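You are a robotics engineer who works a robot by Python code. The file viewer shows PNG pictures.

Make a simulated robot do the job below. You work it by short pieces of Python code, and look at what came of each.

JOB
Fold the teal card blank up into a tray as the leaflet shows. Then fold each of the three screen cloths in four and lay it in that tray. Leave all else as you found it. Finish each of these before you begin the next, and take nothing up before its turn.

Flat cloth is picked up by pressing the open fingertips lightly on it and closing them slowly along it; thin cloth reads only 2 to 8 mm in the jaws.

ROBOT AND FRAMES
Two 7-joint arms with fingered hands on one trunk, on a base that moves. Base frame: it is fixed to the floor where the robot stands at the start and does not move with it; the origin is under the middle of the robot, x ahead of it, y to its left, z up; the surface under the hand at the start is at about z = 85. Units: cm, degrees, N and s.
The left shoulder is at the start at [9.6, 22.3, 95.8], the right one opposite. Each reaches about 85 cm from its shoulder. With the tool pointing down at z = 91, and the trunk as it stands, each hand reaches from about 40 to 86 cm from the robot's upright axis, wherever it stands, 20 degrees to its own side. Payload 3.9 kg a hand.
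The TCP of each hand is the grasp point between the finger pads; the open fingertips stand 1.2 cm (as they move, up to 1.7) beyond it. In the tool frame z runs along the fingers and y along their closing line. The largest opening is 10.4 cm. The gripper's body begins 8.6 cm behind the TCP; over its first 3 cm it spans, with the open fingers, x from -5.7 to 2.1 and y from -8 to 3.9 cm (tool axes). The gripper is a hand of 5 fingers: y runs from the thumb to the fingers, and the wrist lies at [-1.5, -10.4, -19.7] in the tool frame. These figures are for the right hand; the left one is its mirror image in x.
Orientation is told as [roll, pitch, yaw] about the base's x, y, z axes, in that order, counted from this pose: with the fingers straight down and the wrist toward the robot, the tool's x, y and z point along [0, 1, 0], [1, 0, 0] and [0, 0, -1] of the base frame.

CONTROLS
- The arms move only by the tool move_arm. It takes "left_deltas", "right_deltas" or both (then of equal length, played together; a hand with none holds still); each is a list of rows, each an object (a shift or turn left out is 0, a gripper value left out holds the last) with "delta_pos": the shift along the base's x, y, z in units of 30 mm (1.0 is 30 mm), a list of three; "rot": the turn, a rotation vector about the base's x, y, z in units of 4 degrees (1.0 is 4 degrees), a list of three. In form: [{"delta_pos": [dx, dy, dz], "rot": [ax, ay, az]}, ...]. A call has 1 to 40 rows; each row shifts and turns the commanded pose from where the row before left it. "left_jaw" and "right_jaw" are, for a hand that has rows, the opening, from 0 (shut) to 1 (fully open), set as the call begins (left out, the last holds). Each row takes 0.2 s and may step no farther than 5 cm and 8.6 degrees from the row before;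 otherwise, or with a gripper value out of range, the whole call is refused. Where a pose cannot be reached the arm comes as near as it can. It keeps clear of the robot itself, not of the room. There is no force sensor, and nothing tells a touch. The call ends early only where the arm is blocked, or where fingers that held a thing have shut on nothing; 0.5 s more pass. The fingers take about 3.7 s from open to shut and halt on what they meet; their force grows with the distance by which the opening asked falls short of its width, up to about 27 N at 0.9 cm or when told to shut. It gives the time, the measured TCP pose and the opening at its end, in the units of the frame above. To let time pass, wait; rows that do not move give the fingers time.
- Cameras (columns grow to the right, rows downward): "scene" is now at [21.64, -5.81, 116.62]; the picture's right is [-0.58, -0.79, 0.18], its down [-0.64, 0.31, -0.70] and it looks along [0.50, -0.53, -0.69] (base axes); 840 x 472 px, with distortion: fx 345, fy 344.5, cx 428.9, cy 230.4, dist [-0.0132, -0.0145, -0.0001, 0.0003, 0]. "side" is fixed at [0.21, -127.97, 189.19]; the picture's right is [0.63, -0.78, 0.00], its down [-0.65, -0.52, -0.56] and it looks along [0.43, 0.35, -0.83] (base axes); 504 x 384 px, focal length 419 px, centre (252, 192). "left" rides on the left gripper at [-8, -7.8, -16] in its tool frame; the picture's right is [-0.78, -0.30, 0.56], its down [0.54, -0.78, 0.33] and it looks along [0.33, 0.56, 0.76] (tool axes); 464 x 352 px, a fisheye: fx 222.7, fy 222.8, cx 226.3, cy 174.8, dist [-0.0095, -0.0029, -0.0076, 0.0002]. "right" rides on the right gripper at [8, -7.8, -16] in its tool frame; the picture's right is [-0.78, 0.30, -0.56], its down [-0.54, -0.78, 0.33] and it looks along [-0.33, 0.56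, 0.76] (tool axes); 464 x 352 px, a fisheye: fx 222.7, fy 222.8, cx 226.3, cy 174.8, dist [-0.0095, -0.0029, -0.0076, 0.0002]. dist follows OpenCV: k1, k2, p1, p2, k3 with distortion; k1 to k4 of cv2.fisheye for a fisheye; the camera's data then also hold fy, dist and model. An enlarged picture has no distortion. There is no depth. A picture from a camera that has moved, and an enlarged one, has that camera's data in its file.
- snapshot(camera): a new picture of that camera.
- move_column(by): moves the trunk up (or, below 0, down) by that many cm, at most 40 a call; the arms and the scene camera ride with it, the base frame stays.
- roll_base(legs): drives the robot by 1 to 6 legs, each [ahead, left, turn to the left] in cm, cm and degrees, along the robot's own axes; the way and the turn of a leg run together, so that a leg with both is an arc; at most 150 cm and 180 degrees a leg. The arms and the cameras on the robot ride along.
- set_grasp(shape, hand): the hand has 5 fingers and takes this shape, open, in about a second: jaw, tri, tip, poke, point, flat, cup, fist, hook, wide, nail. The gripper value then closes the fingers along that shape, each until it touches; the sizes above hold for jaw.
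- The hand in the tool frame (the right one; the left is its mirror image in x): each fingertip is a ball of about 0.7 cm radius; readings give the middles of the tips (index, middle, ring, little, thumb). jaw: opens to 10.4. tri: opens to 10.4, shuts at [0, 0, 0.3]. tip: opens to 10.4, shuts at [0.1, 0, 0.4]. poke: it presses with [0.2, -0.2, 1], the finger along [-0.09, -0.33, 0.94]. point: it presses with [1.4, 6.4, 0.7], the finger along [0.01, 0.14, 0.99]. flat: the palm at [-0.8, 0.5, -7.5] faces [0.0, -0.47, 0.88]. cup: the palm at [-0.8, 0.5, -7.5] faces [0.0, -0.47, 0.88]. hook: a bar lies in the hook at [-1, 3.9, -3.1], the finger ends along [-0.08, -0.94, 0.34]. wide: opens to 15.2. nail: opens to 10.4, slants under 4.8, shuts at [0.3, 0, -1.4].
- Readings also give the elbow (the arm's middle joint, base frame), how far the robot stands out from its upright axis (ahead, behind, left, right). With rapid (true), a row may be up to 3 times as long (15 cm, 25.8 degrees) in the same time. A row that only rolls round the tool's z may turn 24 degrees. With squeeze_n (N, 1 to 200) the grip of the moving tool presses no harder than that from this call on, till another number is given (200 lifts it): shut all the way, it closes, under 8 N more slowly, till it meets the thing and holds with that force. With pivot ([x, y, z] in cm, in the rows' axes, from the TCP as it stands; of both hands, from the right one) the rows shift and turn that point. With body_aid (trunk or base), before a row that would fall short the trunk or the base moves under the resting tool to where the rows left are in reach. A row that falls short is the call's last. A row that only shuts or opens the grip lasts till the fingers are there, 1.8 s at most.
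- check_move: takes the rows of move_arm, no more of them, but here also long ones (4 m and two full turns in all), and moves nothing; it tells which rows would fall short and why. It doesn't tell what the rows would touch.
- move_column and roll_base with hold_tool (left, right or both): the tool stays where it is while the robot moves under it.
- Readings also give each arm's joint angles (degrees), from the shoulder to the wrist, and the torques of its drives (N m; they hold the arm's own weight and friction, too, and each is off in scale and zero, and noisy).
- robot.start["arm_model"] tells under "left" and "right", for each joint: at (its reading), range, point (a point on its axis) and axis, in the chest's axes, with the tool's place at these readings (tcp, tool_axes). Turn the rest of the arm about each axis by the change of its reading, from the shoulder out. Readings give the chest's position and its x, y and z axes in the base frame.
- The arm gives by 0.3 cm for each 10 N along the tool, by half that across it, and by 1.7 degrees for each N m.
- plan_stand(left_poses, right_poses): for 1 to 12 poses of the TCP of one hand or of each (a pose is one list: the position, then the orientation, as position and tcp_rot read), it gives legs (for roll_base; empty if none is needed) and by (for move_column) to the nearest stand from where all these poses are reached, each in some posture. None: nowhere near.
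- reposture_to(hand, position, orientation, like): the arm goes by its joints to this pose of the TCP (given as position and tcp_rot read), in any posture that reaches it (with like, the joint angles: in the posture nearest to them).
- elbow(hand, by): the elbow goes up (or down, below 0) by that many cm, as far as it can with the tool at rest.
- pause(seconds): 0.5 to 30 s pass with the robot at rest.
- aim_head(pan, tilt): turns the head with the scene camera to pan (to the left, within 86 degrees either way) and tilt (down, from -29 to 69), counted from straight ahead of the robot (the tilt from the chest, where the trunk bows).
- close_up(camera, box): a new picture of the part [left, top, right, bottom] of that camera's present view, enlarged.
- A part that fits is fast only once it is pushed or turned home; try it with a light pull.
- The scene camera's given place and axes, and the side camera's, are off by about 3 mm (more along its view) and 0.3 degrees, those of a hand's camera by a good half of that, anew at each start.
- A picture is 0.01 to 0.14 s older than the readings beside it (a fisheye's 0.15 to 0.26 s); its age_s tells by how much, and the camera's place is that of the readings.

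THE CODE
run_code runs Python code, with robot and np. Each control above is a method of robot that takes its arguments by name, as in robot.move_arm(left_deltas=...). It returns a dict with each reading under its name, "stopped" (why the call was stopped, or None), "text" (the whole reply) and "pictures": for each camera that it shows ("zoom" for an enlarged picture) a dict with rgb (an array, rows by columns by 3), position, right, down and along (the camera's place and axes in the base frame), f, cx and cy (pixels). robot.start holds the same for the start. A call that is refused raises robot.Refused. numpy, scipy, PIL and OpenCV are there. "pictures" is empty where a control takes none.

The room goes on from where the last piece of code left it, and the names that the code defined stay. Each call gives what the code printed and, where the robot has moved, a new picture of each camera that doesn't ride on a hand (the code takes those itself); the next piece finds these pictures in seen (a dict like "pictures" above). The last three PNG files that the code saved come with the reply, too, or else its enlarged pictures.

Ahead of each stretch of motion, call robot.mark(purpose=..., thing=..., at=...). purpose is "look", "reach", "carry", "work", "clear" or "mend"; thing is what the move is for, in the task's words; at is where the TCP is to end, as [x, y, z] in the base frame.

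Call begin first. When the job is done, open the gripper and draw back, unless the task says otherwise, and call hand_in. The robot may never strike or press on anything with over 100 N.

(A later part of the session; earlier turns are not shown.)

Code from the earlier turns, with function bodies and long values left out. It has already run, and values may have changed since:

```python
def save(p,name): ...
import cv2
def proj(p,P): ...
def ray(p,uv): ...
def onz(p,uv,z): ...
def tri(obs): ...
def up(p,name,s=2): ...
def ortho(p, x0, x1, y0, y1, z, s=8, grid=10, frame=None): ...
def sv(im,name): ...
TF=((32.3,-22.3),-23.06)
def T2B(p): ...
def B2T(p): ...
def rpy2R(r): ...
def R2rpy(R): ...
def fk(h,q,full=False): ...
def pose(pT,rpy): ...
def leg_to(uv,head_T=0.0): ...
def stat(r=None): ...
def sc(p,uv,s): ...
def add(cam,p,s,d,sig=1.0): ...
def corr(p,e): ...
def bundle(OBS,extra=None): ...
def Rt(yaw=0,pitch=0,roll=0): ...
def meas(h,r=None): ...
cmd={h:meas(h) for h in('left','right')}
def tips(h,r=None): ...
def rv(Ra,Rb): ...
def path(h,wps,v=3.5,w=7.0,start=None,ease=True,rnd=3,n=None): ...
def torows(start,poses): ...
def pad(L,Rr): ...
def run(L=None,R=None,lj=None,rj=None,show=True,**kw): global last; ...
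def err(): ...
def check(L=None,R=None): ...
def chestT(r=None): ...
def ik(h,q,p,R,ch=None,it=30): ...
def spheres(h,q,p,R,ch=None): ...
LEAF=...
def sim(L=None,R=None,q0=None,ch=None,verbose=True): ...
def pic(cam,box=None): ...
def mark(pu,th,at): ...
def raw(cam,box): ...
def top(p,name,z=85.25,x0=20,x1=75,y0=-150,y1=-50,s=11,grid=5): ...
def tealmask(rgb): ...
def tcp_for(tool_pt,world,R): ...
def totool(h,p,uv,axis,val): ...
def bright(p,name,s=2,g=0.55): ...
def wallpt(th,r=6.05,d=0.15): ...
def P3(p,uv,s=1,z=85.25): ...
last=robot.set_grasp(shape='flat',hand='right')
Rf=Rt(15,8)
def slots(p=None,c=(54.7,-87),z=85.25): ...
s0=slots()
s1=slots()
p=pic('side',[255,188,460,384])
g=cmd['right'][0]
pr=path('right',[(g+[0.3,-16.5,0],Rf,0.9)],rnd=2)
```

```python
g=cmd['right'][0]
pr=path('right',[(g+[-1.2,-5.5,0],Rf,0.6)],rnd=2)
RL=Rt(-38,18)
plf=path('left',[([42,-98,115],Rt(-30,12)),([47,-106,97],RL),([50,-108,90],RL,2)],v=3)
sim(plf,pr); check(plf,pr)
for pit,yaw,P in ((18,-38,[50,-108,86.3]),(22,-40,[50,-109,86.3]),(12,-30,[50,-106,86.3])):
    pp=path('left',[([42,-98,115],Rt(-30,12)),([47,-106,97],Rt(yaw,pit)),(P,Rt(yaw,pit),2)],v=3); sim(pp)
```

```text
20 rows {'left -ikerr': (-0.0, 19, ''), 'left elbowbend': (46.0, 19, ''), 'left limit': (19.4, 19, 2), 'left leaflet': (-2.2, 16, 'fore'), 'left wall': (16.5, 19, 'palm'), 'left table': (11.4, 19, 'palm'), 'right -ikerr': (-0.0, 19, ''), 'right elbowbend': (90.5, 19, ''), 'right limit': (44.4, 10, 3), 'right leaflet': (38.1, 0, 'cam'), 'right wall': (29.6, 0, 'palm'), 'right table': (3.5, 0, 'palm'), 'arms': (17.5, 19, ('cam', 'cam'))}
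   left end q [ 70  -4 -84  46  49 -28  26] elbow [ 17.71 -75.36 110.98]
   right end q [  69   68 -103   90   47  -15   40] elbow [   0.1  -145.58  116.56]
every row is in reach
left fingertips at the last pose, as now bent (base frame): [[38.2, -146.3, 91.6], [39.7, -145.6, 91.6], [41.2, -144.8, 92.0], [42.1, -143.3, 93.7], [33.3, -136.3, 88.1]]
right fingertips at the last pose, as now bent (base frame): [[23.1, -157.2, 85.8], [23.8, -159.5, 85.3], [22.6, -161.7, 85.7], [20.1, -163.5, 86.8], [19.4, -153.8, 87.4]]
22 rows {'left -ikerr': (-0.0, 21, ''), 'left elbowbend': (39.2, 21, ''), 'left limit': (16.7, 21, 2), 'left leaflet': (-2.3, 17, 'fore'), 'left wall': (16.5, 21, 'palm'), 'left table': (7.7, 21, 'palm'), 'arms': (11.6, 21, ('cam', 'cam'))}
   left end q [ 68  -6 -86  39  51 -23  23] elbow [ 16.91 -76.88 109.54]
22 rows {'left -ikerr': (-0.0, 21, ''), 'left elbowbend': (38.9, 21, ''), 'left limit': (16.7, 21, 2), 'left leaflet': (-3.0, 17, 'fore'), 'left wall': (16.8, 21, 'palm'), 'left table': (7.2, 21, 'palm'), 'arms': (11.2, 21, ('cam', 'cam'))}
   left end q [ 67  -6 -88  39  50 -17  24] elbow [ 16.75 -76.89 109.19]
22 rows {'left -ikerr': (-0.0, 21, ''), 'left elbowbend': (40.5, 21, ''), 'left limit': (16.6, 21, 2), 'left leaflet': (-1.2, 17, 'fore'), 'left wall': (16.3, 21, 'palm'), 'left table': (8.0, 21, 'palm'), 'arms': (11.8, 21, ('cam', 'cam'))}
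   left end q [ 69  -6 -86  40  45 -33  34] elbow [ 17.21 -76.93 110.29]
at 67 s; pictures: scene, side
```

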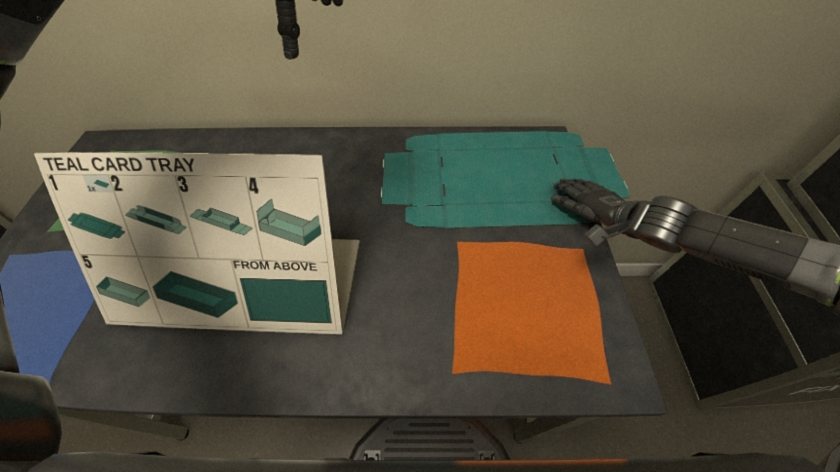

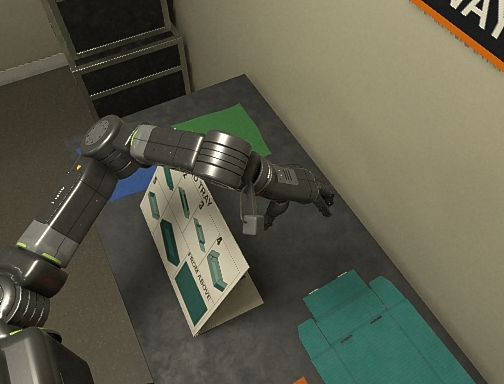

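```python
def swivel(h,q,p,R,step,ch=None):
    cp,C=ch or chestT(); P,Rr,pt,ax=fk(h,q,True); J=np.vstack([np.cross(ax,P-pt).T/20,ax.T]); n=np.linalg.svd(J)[2][-1]
    dz=(C@(fk(h,q+n*0.5,True)[2][3]-pt[3]))
    axis=C@(pt[5]-pt[1]); rad=C@(pt[3]-pt[1]); sgn=np.sign(dz@np.cross(axis,rad))*(1 if h=='left' else -1)
    return ik(h,q+sgn*n*step,p,R,ch)
def clear(h,q,p,R,ch=None):
    Sp=spheres(h,q,p,R,ch); d=[np.linalg.norm(LEAF-c,axis=1).min()-r for c,r,nm in Sp]; return round(min(d),1),Sp[int(np.argmin(d))][2],Sp[8][0]
for P,R in (([50,-108,86.3],Rt(-38,18)),([50,-110,86.3],Rt(-30,15)),([49,-110,86.3],Rt(-15,15))):
    P=np.array(P); q,e,_=ik('left',[68,-6,-86,39,51,-23,23],P,R,it=100); print(P,e)
    for i in range(9):
        print('  ',np.round(q).astype(int),clear('left',q,P,R))
        for k in range(4): q,e,_=swivel('left',q,P,R,5)
print(robot.check_move(left_deltas=torows(cmd['left'],plf)).keys())
```

```text
[  50.  -108.    86.3] 0.004225481487829733
   [ 68  -6 -86  39  51 -23  23] (np.float64(-1.0), 'fore', array([ 16.93, -76.91, 109.6 ]))
   [  73   -7 -101   39   58  -18   32] (np.float64(-0.6), 'fore', array([ 17.76, -77.06, 111.89]))
   [  78   -8 -116   39   63  -13   42] (np.float64(0.1), 'fore', array([ 18.28, -77.81, 114.14]))
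   [  82  -11 -130   39   66   -8   54] (np.float64(1.2), 'fore', array([ 18.44, -79.04, 116.09]))
   [  85  -14 -140   39   62   -5   69] (np.float64(2.1), 'fore', array([ 18.34, -80.24, 117.35]))
   [  86  -15 -145   39   51   -3   85] (np.float64(2.6), 'fore', array([ 18.22, -80.92, 117.9 ]))
   [  86  -15 -145   39   44   -3   94] (np.float64(3.0), 'fore', array([ 18.17, -81.16, 118.11]))
   [  86  -15 -145   39   48   -3   90] (np.float64(2.8), 'fore', array([ 18.19, -81.03, 118.  ]))
   [  86  -15 -145   39   49   -3   89] (np.float64(2.7), 'fore', array([ 18.2 , -81.  , 117.97]))
[  50.  -110.    86.3] 0.0019423559388855988
   [ 68 -14 -85  31  41 -29  35] (np.float64(2.8), 'fore', array([ 16.08, -81.15, 110.23]))
   [  72  -14 -100   31   51  -25   42] (np.float64(3.0), 'fore', array([ 16.73, -81.22, 112.01]))
   [  77  -15 -115   31   61  -22   48] (np.float64(3.6), 'fore', array([ 17.09, -81.76, 113.78]))
   [  80  -18 -130   31   72  -17   54] (np.float64(4.4), 'fore', array([ 17.15, -82.71, 115.38]))
   [  83  -21 -144   31   84  -13   57] (np.float64(5.6), 'fore', array([ 16.92, -83.96, 116.68]))
   [  84  -21 -145   31   85  -13   58] (np.float64(5.7), 'fore', array([ 16.89, -84.05, 116.75]))
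   [  84  -21 -145   31   85  -13   58] (np.float64(5.7), 'fore', array([ 16.89, -84.05, 116.75]))
   [  84  -21 -145   31   85  -13   58] (np.float64(5.7), 'fore', array([ 16.89, -84.05, 116.75]))
   [  84  -21 -145   31   85  -13   58] (np.float64(5.7), 'fore', array([ 16.89, -84.05, 116.75]))
[  49.  -110.    86.3] 0.0037939118809843363
   [ 65 -16 -81  35  19 -43  61] (np.float64(4.5), 'fore', array([ 15.18, -82.39, 109.21]))
   [ 70 -16 -96  35  29 -41  68] (np.float64(4.7), 'fore', array([ 16.05, -82.34, 111.23]))
   [  75  -17 -110   35   40  -38   74] (np.float64(5.3), 'fore', array([ 16.57, -82.81, 113.31]))
   [  80  -19 -125   35   50  -34   81] (np.float64(6.3), 'fore', array([ 16.7 , -83.77, 115.27]))
   [  82  -21 -135   35   58  -31   85] (np.float64(6.8), 'fore', array([ 16.68, -84.38, 116.44]))
   [  83  -21 -135   35   58  -31   85] (np.float64(6.8), 'fore', array([ 16.7 , -84.37, 116.49]))
   [  83  -21 -135   35   58  -31   85] (np.float64(6.8), 'fore', array([ 16.7 , -84.37, 116.49]))
   [  83  -21 -135   35   58  -31   85] (np.float64(6.8), 'fore', array([ 16.7 , -84.37, 116.49]))
   [  83  -21 -135   35   58  -31   85] (np.float64(6.8), 'fore', array([ 16.7 , -84.37, 116.49]))
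dict_keys(['stopped', 'text', 'every row is in reach', 'left fingertips at the last pose, as now bent (base frame)', 'pictures'])
at 67 s; pictures: scene, side
```

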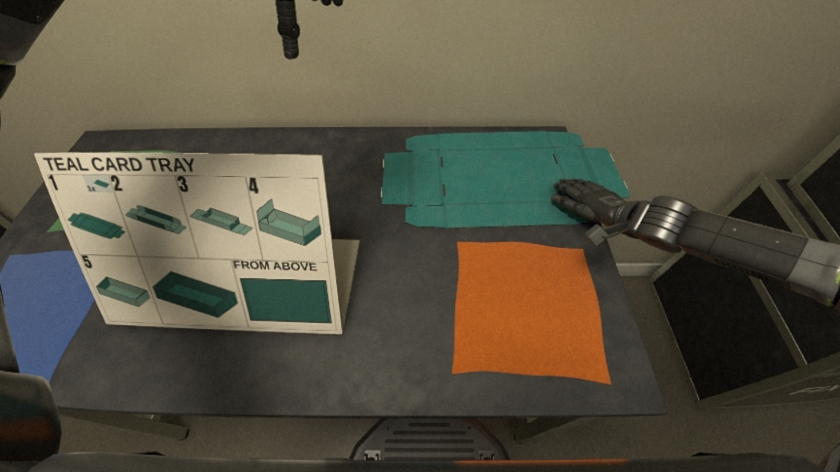

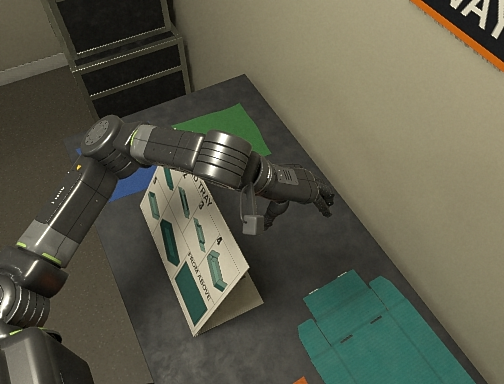

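```python
RL=Rt(-15,13)
plf=path('left',[([40,-103,120],Rt(-15,8)),([46,-110,104],RL),([48,-110.3,96],RL,2.5)],v=3.5)
sim(plf,pr)
sim(path('left',[([40,-103,120],Rt(-15,8)),([46,-110,104],RL),([48,-110.3,96],RL,2.5),([49,-109.5,86.2],RL,2.5)],v=3.5))
mark('carry','teal card blank',pr[-1][0])
run(plf,pr,lj=0.0); print(tips('right')); print(last['left_fingertips']); print(clear('left',last['left_joint angles'],*meas('left')))
top(pic('scene',[330,110,680,290]),'b.png',y0=-160,y1=-60)
```

```text
18 rows {'left -ikerr': (-0.0, 17, ''), 'left elbowbend': (50.5, 17, ''), 'left limit': (12.1, 17, 2), 'left leaflet': (4.4, 17, 'fore'), 'left wall': (19.4, 17, 'palm'), 'left table': (17.6, 17, 'palm'), 'right -ikerr': (-0.0, 17, ''), 'right elbowbend': (90.5, 17, ''), 'right limit': (44.4, 10, 3), 'right leaflet': (38.1, 0, 'cam'), 'right wall': (29.6, 0, 'palm'), 'right table': (3.5, 0, 'palm'), 'arms': (14.5, 17, ('cam', 'cam'))}
   left end q [ 80 -11 -91  50  37 -54  63] elbow [ 18.33 -79.49 116.14]
   right end q [  69   68 -103   90   47  -15   40] elbow [   0.1  -145.58  116.56]
22 rows {'left -ikerr': (-0.0, 21, ''), 'left elbowbend': (34.5, 21, ''), 'left limit': (7.0, 21, 2), 'left leaflet': (4.1, 18, 'fore'), 'left wall': (18.4, 21, 'palm'), 'left table': (7.8, 21, 'palm'), 'arms': (7.0, 21, ('cam', 'cam'))}
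   left end q [ 71 -16 -95  34  32 -41  64] elbow [ 16.12 -82.28 111.37]
t 72.3 chest [-16.74 -94.09 122.36]
  left [  47.97 -110.24   96.12] err [-0.03  0.06  0.12] [ 0.09 -0.03 -0.32] w 0.0 elb [ 18.55 -79.05 116.8 ] q [ 81 -10 -92  52  38 -54  64] tq [22.25 -0.15  6.43  2.42]
  right [  35.88 -131.44   82.21] err [ 0.05 -0.15  0.41] [ 0.14 -0.89  0.05] w 9.61 elb [  -0.25 -145.96  116.8 ] q [  68   69 -102   92   44  -15   43] tq [ 9.32  4.2   3.79 -0.39]
[[  44.39 -127.96   86.15]
 [  45.94 -129.8    85.72]
 [  45.63 -132.2    86.13]
 [  44.06 -134.9    87.22]
 [  39.57 -126.28   87.67]]
[[-0.59, 0.4, 0.44], [1.1, 0.24, 0.3], [2.71, 0.28, 0.02], [4.34, 0.62, -1.22], [0.09, -0.53, 0.18]]
(np.float64(4.3), 'fore', array([ 18.58, -79.05, 116.74]))
at 72 s; pictures: scene, side, b.png
```

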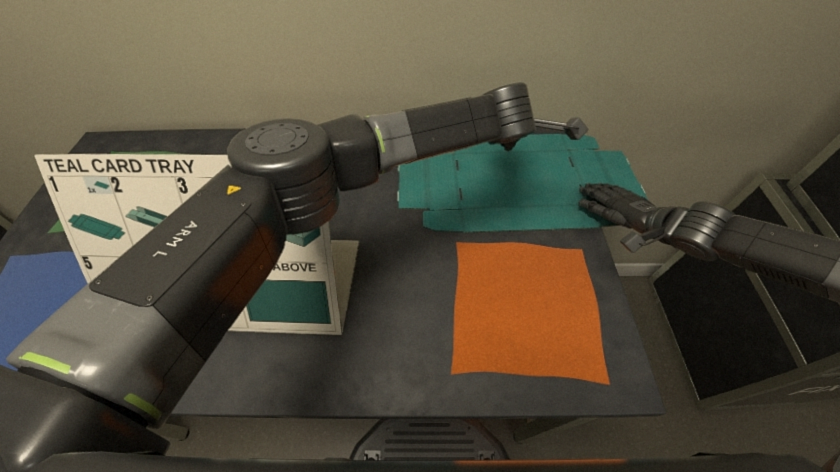

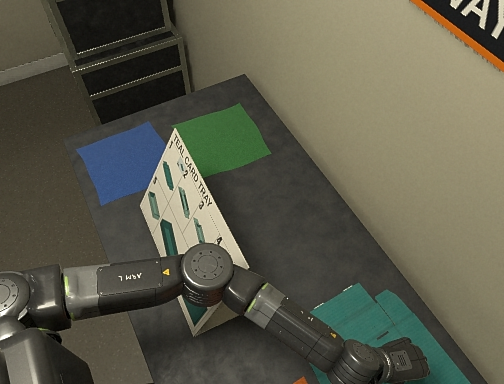

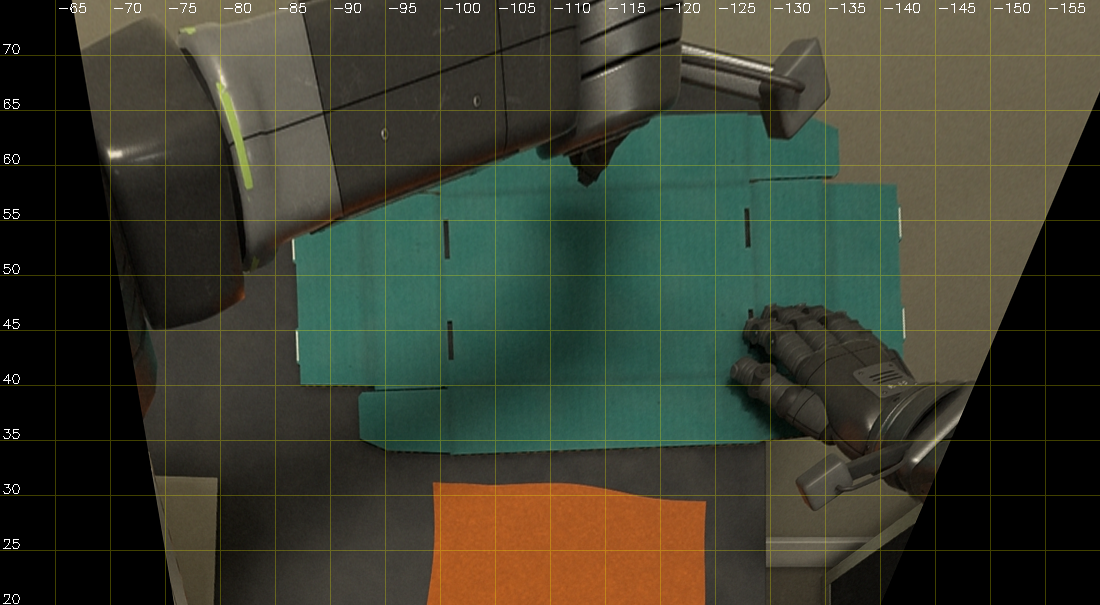

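```python
IDX=np.array([1.14,9.62,-2.48])
ci=cmd['right'][0]+cmd['right'][1]@IDX; print(ci)
R2=Rt(15,8,-16); a=tcp_for(IDX,[44.9,-127.95,85.3],R2)
print((np.array(last['right_fingertips'])@R2.T+a))
run(R=path('right',[(a,R2,0.5),(a+[-0.2,-1.9,0],R2,0.35)],w=4,rnd=1)); print(tips('right'))
top(pic('scene',[330,110,680,290]),'b.png',y0=-160,y1=-60)
```

```text
[  44.4  -127.81   85.59]
[[  44.9  -127.95   85.3 ]
 [  46.37 -129.88   85.47]
 [  45.93 -132.07   86.48]
 [  44.18 -134.33   88.15]
 [  40.1  -125.76   86.03]]
t 74.8 chest [-16.76 -94.08 122.36]
  left [  47.95 -110.21   96.11] err [-0.05  0.09  0.11] [ 0.09 -0.03 -0.22] w 0.0 elb [ 18.51 -78.96 116.7 ] q [ 81 -10 -92  52  38 -54  64] tq [22.73 -1.1   7.41  2.17]
  right [  36.26 -134.02   82.29] err [ 0.02 -0.06  0.38] [ 0.3  -0.75  0.27] w 0.0 elb [  -0.96 -145.83  115.1 ] q [ 59  68 -92  96  18 -30  55] tq [ 8.2   6.35  4.4  -0.2 ]
[[  44.63 -129.79   85.77]
 [  46.05 -131.85   85.73]
 [  45.69 -134.01   86.98]
 [  43.93 -136.28   88.62]
 [  39.84 -127.72   86.48]]
at 75 s; pictures: scene, side, b.png
```

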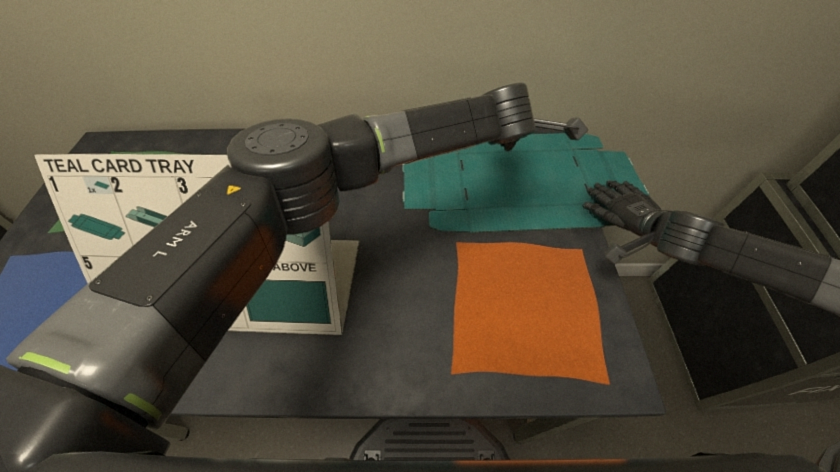

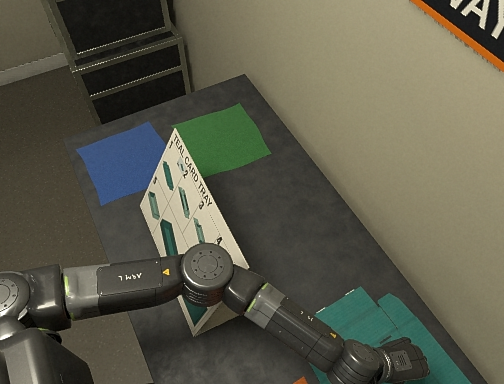

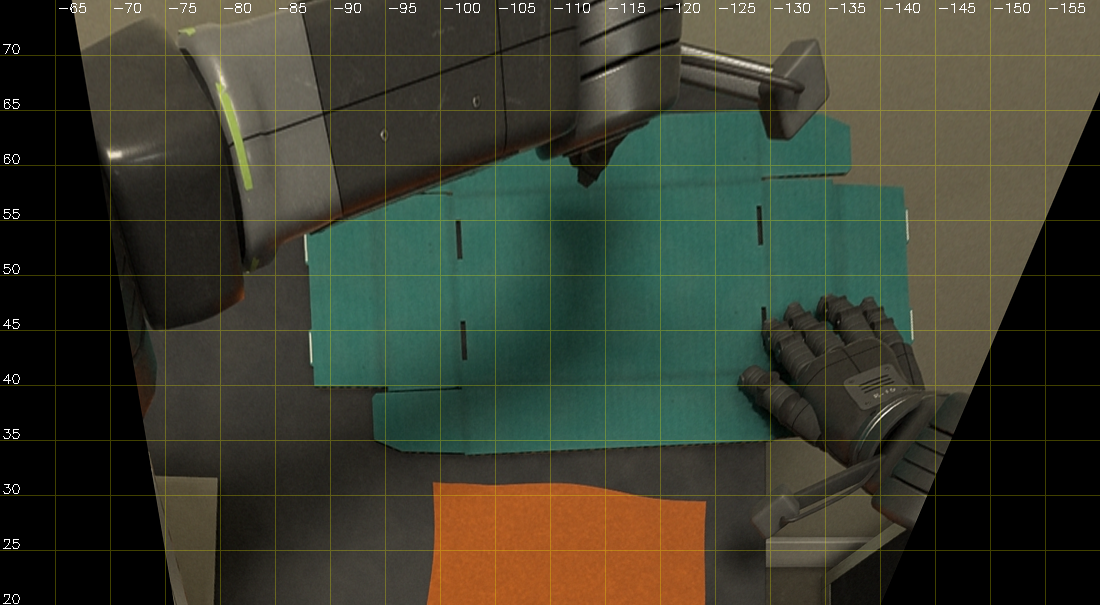

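```python
MID=np.array([-1.1,10.59,-1.9])
R3=Rt(0,0,15)
def at(tp,w,R,v=None): 
    x=(tcp_for(tp,w,R),R); return x+(v,) if v else x
pr=path('right',[at(IDX,[42.5,-131,88.5],Rt(12,6,-5),2),at(IDX,[33.0,-131.8,87.5],R3,2.5),at(IDX,[32.9,-131.0,83.7],R3,1.3)],rnd=2)
plf=path('left',[([49,-109.5,88],RL,2),([49,-109.5,85.9],RL,0.5)],rnd=2)
sim(plf,pr)
mark('reach','near long wall of the blank',pr[-1][0])
run(plf,pr); print(tips('right')); print(tips('left'))
bright(pic('right',[120,60,330,250]),'a.png',2,0.7); bright(pic('scene',[540,170,680,270]),'b.png',1.3,0.7)
```

```text
11 rows {'left -ikerr': (-0.0, 10, ''), 'left elbowbend': (33.9, 9, ''), 'left limit': (6.9, 9, 2), 'left leaflet': (4.1, 2, 'fore'), 'left wall': (18.4, 10, 'palm'), 'left table': (7.5, 9, 'palm'), 'right -ikerr': (-0.0, 10, ''), 'right elbowbend': (96.2, 0, ''), 'right limit': (34.0, 7, 4), 'right leaflet': (42.2, 0, 'cam'), 'right wall': (31.6, 0, 'palm'), 'right table': (8.1, 0, 'cam'), 'arms': (13.1, 2, ('cam', 'cam'))}
   left end q [ 71 -16 -96  34  33 -40  65] elbow [ 16.1  -82.5  111.54]
   right end q [  58   83 -100  107   39  -15   64] elbow [  -8.08 -148.45  118.97]
t 78.4 chest [-16.85 -94.17 122.36]
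  left [  48.96 -109.55   86.33] err [-0.04 -0.05  0.43] [ 0.04 -0.22 -0.32] w 0.0 elb [ 16.32 -81.74 111.4 ] q [ 70 -15 -94  36  31 -42  64] tq [18.85 -0.71  3.62  1.17]
  right [  23.31 -131.51   81.22] err [ 0.03 -0.05  0.21] [-0.1   0.1  -0.14] w 0.0 elb [  -8.33 -148.42  119.  ] q [ 56  84 -96 108  40 -16  63] tq [7.36 6.53 5.37 1.22]
[[  33.07 -131.05   83.93]
 [  33.94 -133.13   82.78]
 [  33.02 -135.32   82.72]
 [  30.99 -137.8    83.53]
 [  29.02 -128.84   86.73]]
[[  49.31 -110.25   85.87]
 [  49.38 -108.45   86.11]
 [  49.94 -107.01   86.38]
 [  50.42 -105.45   87.67]
 [  48.99 -109.36   86.32]]
at 78 s; pictures: scene, side, a.png, b.png
```

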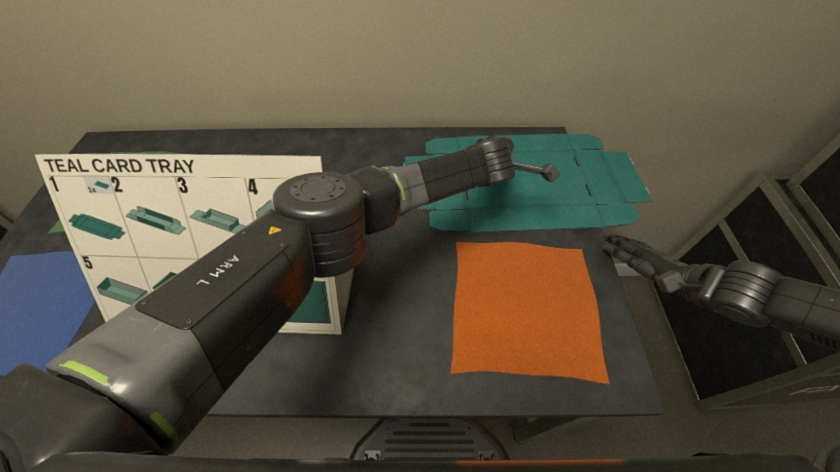

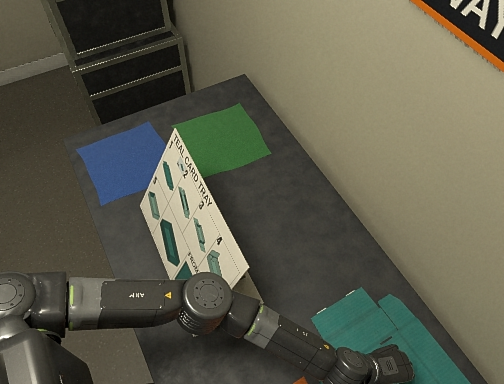

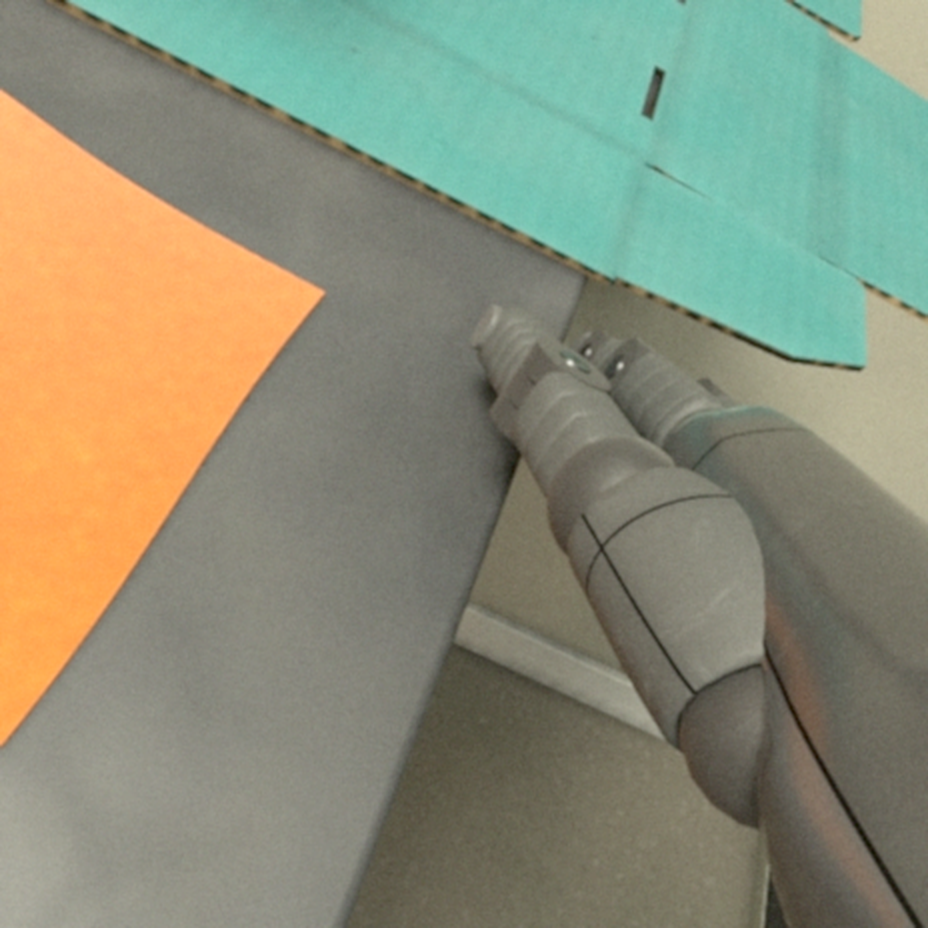

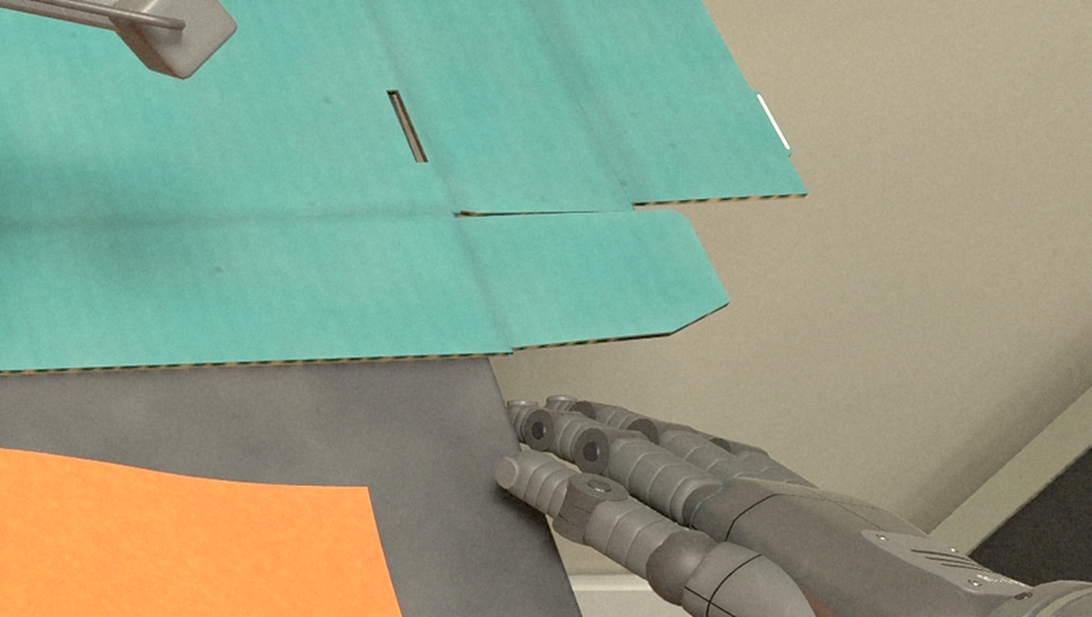

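```python
BA=np.radians(2.8); BC=np.array([49.3,-115.6,85.25])
def bl(b,a,z=0.0):
    "blank frame (b across, away from me; a along, to the left; z over the floor panel) -> table frame"
    return BC+np.array([b*np.cos(BA)-a*np.sin(BA),b*np.sin(BA)+a*np.cos(BA),z])
def nearpt(th,r,a,off=1.0):
    t=np.radians(th); return bl(-8.8-r*np.cos(t)-off*np.sin(t),a,r*np.sin(t)-off*np.cos(t))
R4=Rt(3,3,3)
print(nearpt(35,4.2,-12),nearpt(50,4.3,-9.5))
pr=path('right',[at(IDX,[36.2,-130.7,83.5],R3,0.9),at(IDX,[36.5,-130.65,85.9],Rt(0,1,11),0.6),at(MID,nearpt(38,4.2,-14.5),Rt(2,3,5),0.7),at(MID,nearpt(52,4.3,-9.5),R4,1.0)],rnd=2,w=4)
T_=np.array(last['right_fingertips'])
for p,R in pr: print((T_@R.T+p)[[0,1,2]].ravel())
mark('work','near long wall of the blank',pr[-1][0])
run(R=pr); print(tips('right'))
bright(pic('right'),'a.png',2,0.8); bright(pic('left'),'b.png',2,0.8); bright(pic('scene',[400,120,680,270]),'c.png',1.3,0.8)
```

```text
[  37.09 -128.21   86.84] [  37.45 -125.69   87.9 ]
[  33.46 -130.95   83.71   34.34 -133.02   82.56   33.42 -135.21   82.49]
[  34.33 -130.87   83.66   35.21 -132.94   82.51   34.29 -135.13   82.44]
[  35.2  -130.79   83.6    36.08 -132.87   82.46   35.16 -135.05   82.39]
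[  35.99 -130.72   83.62   36.87 -132.79   82.47   35.95 -134.98   82.41]
[  36.38 -130.68   83.96   37.27 -132.77   82.84   36.35 -134.96   82.8 ]
[  36.46 -130.67   84.57   37.35 -132.77   83.49   36.43 -134.96   83.48]
[  36.54 -130.65   85.18   37.43 -132.78   84.14   36.51 -134.97   84.17]
[  36.59 -130.56   85.78   37.49 -132.71   84.79   36.57 -134.89   84.86]
[  36.57 -130.15   86.38   37.49 -132.32   85.45   36.58 -134.51   85.57]
[  36.48 -129.5    86.96   37.43 -131.69   86.11   36.54 -133.88   86.29]
[  36.39 -128.85   87.53   37.37 -131.05   86.77   36.5  -133.25   87.  ]
[  36.36 -128.02   87.9    37.36 -130.23   87.19   36.51 -132.43   87.46]
[  36.4  -127.02   88.08   37.41 -129.23   87.38   36.56 -131.43   87.67]
[  36.45 -126.02   88.26   37.46 -128.23   87.58   36.62 -130.43   87.88]
[  36.49 -125.01   88.44   37.51 -127.23   87.77   36.68 -129.43   88.09]
[  36.53 -124.01   88.62   37.56 -126.23   87.97   36.73 -128.43   88.3 ]
[  36.55 -123.51   88.71   37.58 -125.73   88.06   36.76 -127.93   88.4 ]
t 82.3 chest [-16.81 -94.11 122.27]
  left [  49.06 -109.46   86.32] err [0.06 0.04 0.42] [ 0.11 -0.34 -0.09] w 0.32 elb [ 16.32 -81.74 111.4 ] q [ 70 -15 -94  36  31 -42  64] tq [17.55 -1.43  3.41  2.12]
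  right [  27.13 -124.97   85.85] err [0.11 0.07 0.22] [ 0.29  0.11 -0.22] w 0.0 elb [  -3.78 -147.36  117.6 ] q [ 64  76 -95 119  28 -42  71] tq [8.72 4.84 5.74 1.43]
[[  36.68 -123.49   88.91]
 [  37.71 -125.55   88.3 ]
 [  36.86 -127.91   88.59]
 [  34.89 -130.29   89.77]
 [  32.38 -120.98   90.99]]
at 82 s; pictures: scene, side, a.png, b.png, c.png
```

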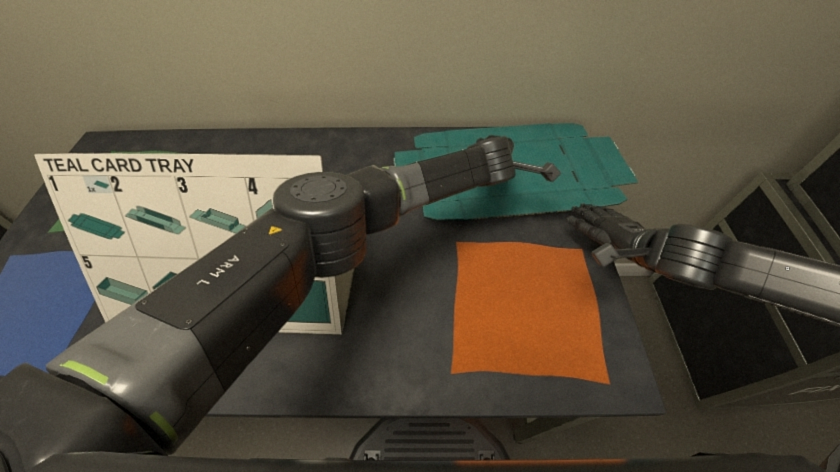

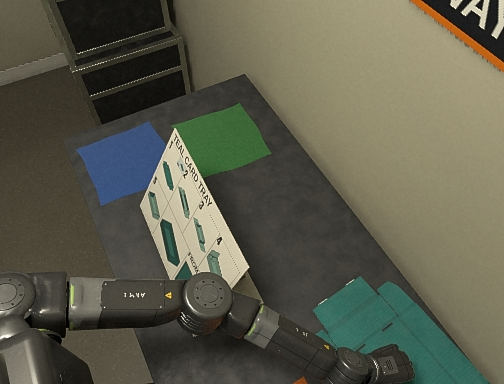

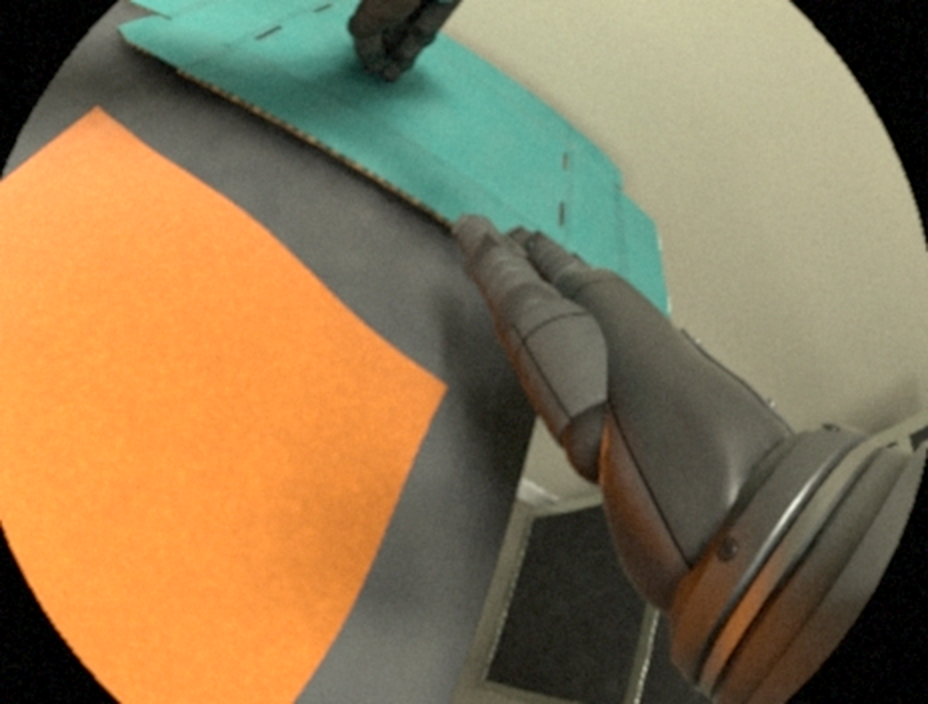

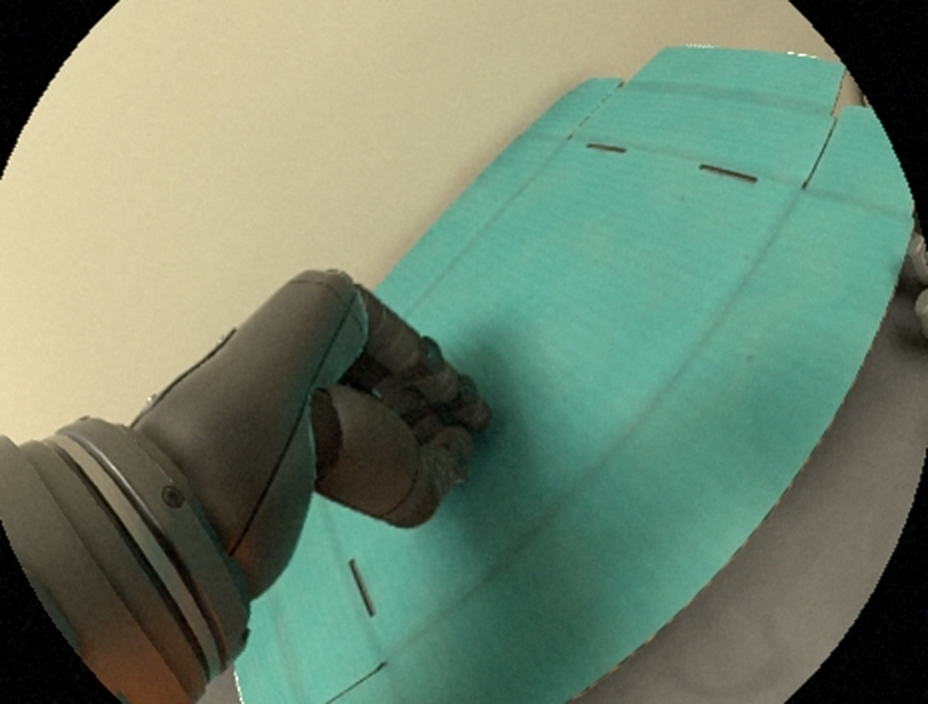

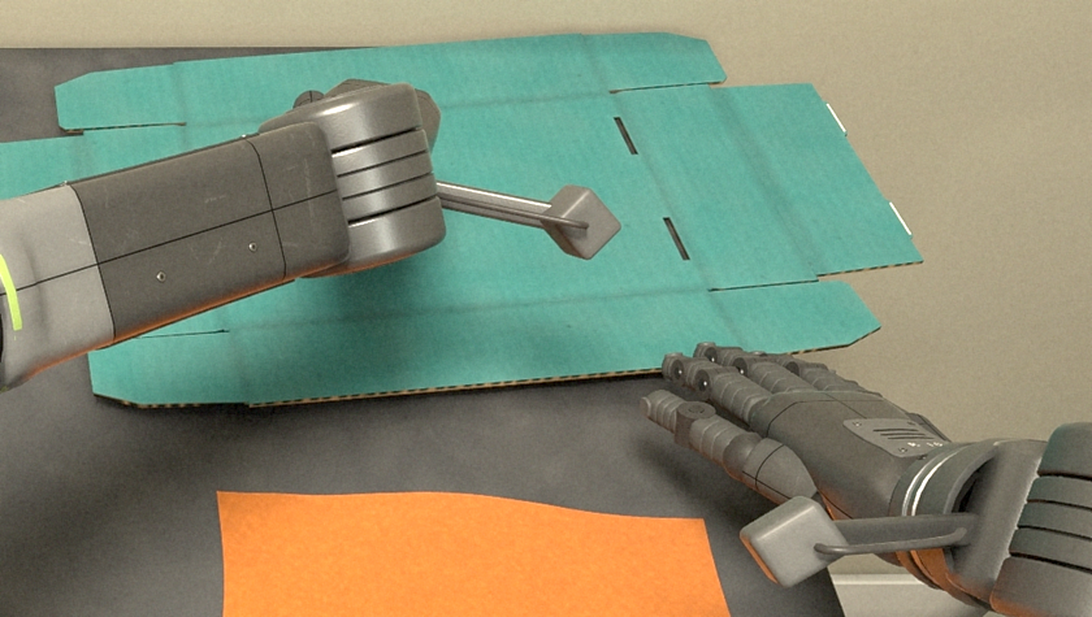

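```python
pa=pic('scene',[520,110,650,225]); bright(pa,'a.png',1.6,0.8)
pb=pic('right',[30,0,170,90]); bright(pb,'b.png',2.3,0.8)
pc=pic('left',[280,40,460,140]); bright(pc,'c.png',2.5,0.8)
top(pic('scene',[330,110,680,290]),'d.png',y0=-160,y1=-60)
```

```text
at 82 s; pictures: b.png, c.png, d.png
```

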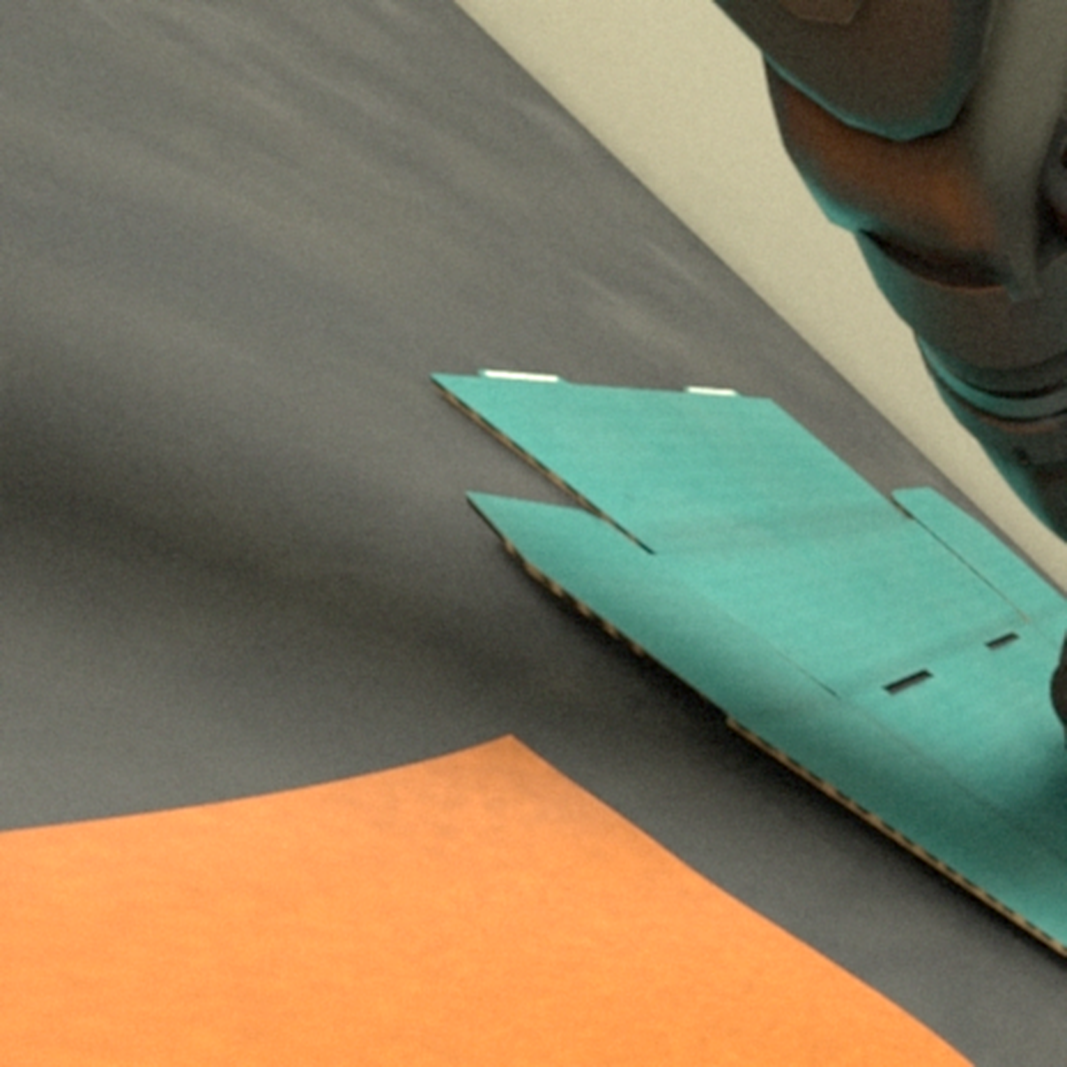

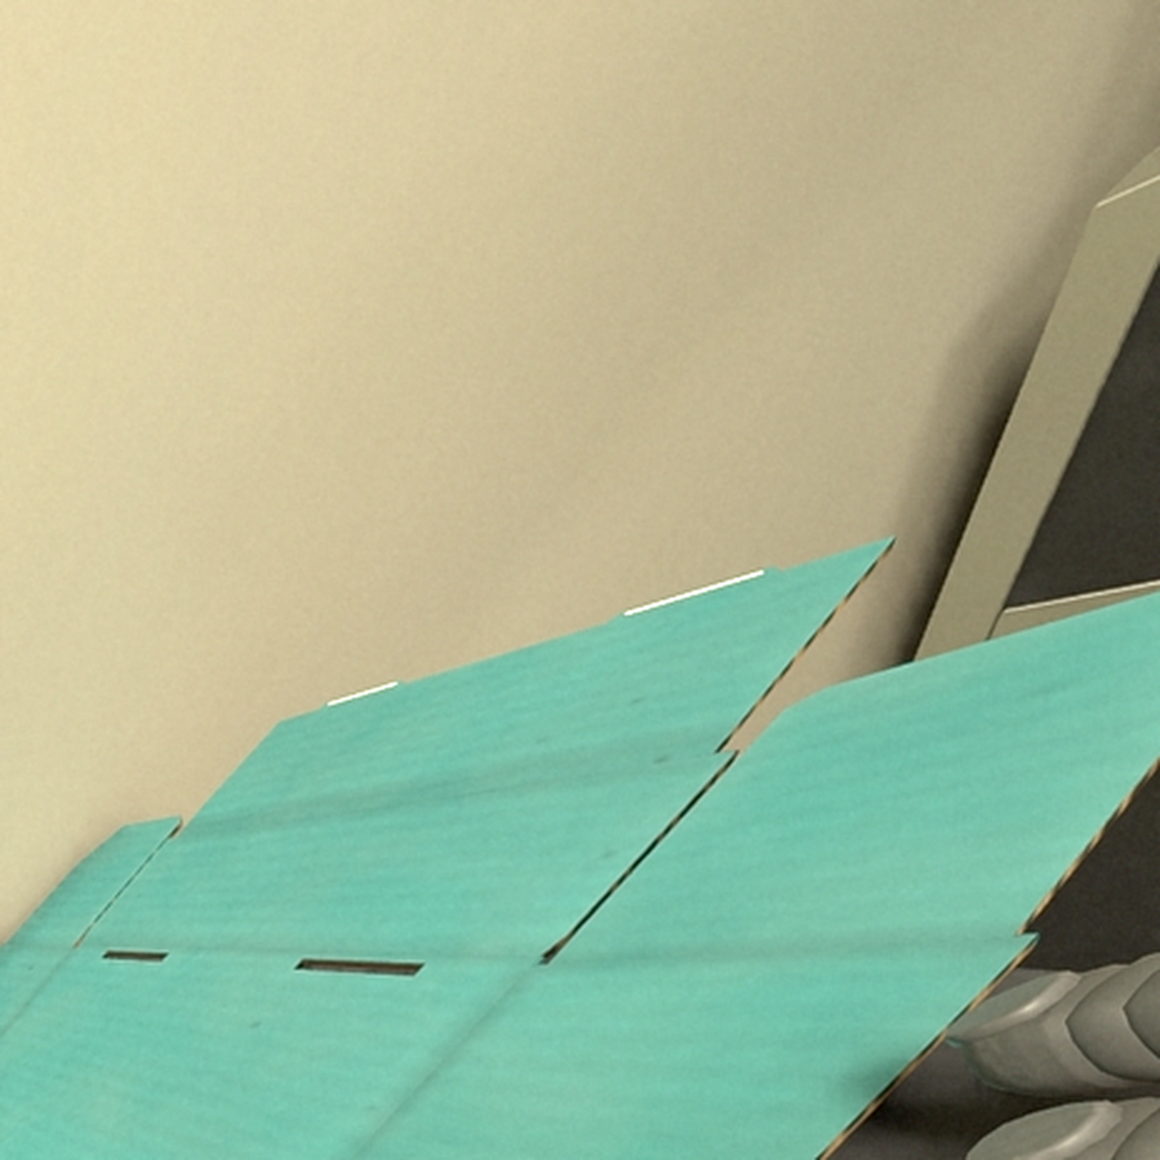

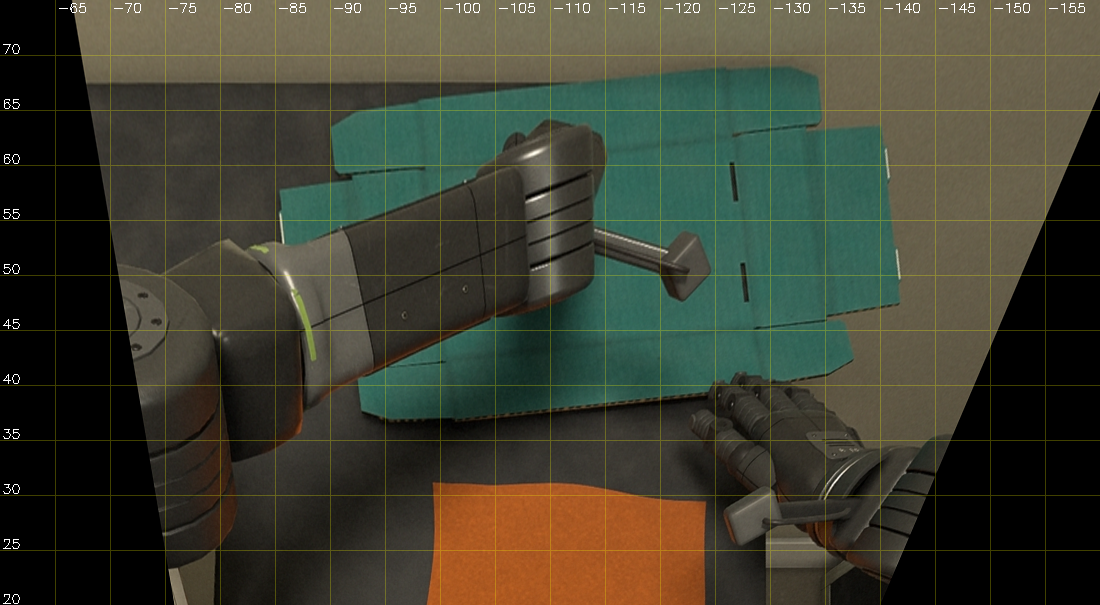

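```python
def fitpose(obs):
    "obs: (b,a,pic,uv,scale) on the floor panel"
    A=np.array([[o[0],o[1]] for o in obs]);B=np.array([P3(o[2],o[3],o[4])[:2] for o in obs])
    a=A-A.mean(0);b=B-B.mean(0); ang=np.arctan2((a[:,0]*b[:,1]-a[:,1]*b[:,0]).sum(),(a*b).sum())
    Rm=np.array([[np.cos(ang),-np.sin(ang)],[np.sin(ang),np.cos(ang)]]); c=B.mean(0)-Rm@A.mean(0)
    print('centre',c,'angle',np.degrees(ang),'res',np.linalg.norm(A@Rm.T+c-B,axis=1)); return np.array([*c,85.25]),ang
BC,BA=fitpose([(-4.6,13.68,pb,(908,682),2.3),(4.6,13.68,pb,(1002,641),2.3),(-4.6,-13.68,pc,(360,968),2.5),(4.6,-13.68,pc,(135,956),2.5),(-8.85,-14.07,pc,(545,963),2.5)])
def wallang(p,uv,s,a,side=-1):
    uv=np.array(sc(p,uv,s)[1]); ths=np.arange(-10,170,0.25)
    P=np.array([T2B(bl(side*(8.85+6.05*np.cos(np.radians(t))),a,6.05*np.sin(np.radians(t)))) for t in ths]); d=np.linalg.norm(proj(p,P)-uv,axis=1); return ths[d.argmin()],round(d.min(),1)
print(wallang(pb,(728,716),2.3,14.05),wallang(pc,(1036,934),2.5,-14.05))
print(bl(-8.85,-14.07),bl(-14.9,-14.07),bl(-8.85,4))
```

```text
centre [  52.5  -113.56] angle 6.2968003644813235 res [0.04 0.07 0.09 0.03 0.08]
(np.float64(9.0), np.float64(1.2)) (np.float64(8.0), np.float64(4.6))
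[  45.25 -128.52   85.25] [  39.24 -129.18   85.25] [  43.27 -110.56   85.25]
at 82 s; pictures: none, as the robot has not moved
```

```python
mark('mend','near long wall of the blank',tcp_for(IDX,[41,-130.65,84.2],R3))
R4=Rt(6,3,3)
pr=path('right',[at(IDX,[36.3,-130.9,87.3],R3,2.0),at(IDX,[37.0,-130.9,84.4],R3,1.2),at(IDX,[41.0,-130.7,84.0],R3,1.2)],rnd=2)
plf=path('left',[([49.1,-109.5,85.25],RL,0.2)],rnd=1)
run(plf,pr); print(tips('right')[:3]); print(tips('left'))
mark('work','near long wall of the blank',tcp_for(MID,nearpt(76,4.6,-9),R4))
pr=path('right',[at(IDX,[41.6,-130.6,85.8],Rt(0,1,10),0.6),at(IDX,[41.7,-129.8,86.5],Rt(3,3,3),0.5),at(MID,nearpt(36,3.4,-9.5),R4,1.3),at(MID,nearpt(50,3.9,-9),R4,0.6),at(MID,nearpt(63,4.3,-9),R4,0.6),at(MID,nearpt(76,4.6,-9),R4,0.6)],rnd=2,w=4)
sim(R=pr); print(np.array([(p+R@MID) for p,R in pr]))
run(R=pr); print(tips('right')[:3])
bright(pic('right'),'a.png',2,0.8); bright(pic('left'),'b.png',2,0.8); bright(pic('scene',[400,120,680,270]),'c.png',1.3,0.8)
```

```text
t 85.0 chest [-16.97 -94.1  122.34]
  left [  49.16 -109.49   86.28] err [0.06 0.01 1.03] [-0.09 -0.7  -0.12] w 0.53 elb [ 16.12 -82.04 111.3 ] q [ 70 -15 -94  35  31 -41  64] tq [10.66 -1.33  1.5   2.22]
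  right [  31.31 -131.15   81.55] err [-0.07  0.01  0.24] [-0.1  -0.2  -0.24] w 9.61 elb [  -2.27 -146.82  117.4 ] q [  68   73 -103   95   61  -18   46] tq [10.89  3.43  6.96  0.53]
[[  40.7  -130.75   84.1 ]
 [  41.95 -132.65   83.24]
 [  41.   -134.98   83.1 ]]
[[  49.13 -110.13   85.91]
 [  49.56 -108.27   86.1 ]
 [  50.13 -106.95   86.33]
 [  50.59 -105.39   87.62]
 [  48.45 -108.97   86.39]]
18 rows {'right -ikerr': (-0.0, 17, ''), 'right elbowbend': (94.4, 0, ''), 'right limit': (33.1, 14, 4), 'right leaflet': (34.5, 17, 'cam'), 'right wall': (34.2, 17, 'palm'), 'right table': (5.4, 8, 'palm'), 'arms': (5.5, 17, ('cam', 'palm'))}
   right end q [ 70  69 -95 110  38 -41  61] elbow [  -0.2  -145.93  117.23]
[[  42.07 -132.71   83.18]
 [  42.27 -132.71   83.82]
 [  42.46 -132.71   84.46]
 [  42.63 -132.55   85.04]
 [  42.75 -132.2    85.54]
 [  42.71 -131.42   85.86]
 [  42.51 -130.17   85.99]
 [  42.28 -128.85   86.09]
 [  42.05 -127.53   86.19]
 [  41.81 -126.21   86.3 ]
 [  41.59 -124.93   86.42]
 [  41.48 -124.2    86.75]
 [  41.49 -123.97   87.28]
 [  41.59 -123.83   87.81]
 [  41.8  -123.8    88.34]
 [  42.1  -123.77   88.83]
 [  42.48 -123.72   89.26]
 [  42.67 -123.7    89.47]]
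t 89.8 chest [-16.95 -94.03 122.35]
  left [  49.15 -109.46   86.28] err [0.05 0.04 1.03] [-0.09 -0.7  -0.12] w 0.54 elb [ 16.12 -82.04 111.3 ] q [ 70 -15 -94  35  31 -41  64] tq [11.03 -1.38  1.35  1.76]
  right [  32.15 -123.58   87.29] err [0.02 0.02 0.21] [ 0.22 -0.18 -0.33] w 0.0 elb [  -0.25 -145.96  116.9 ] q [ 68  69 -93 111  38 -42  61] tq [10.69  3.55  5.9   1.05]
[[  41.54 -121.56   90.4 ]
 [  42.73 -123.63   89.79]
 [  42.   -126.02   90.08]]
at 90 s; pictures: scene, side, a.png, b.png, c.png
```

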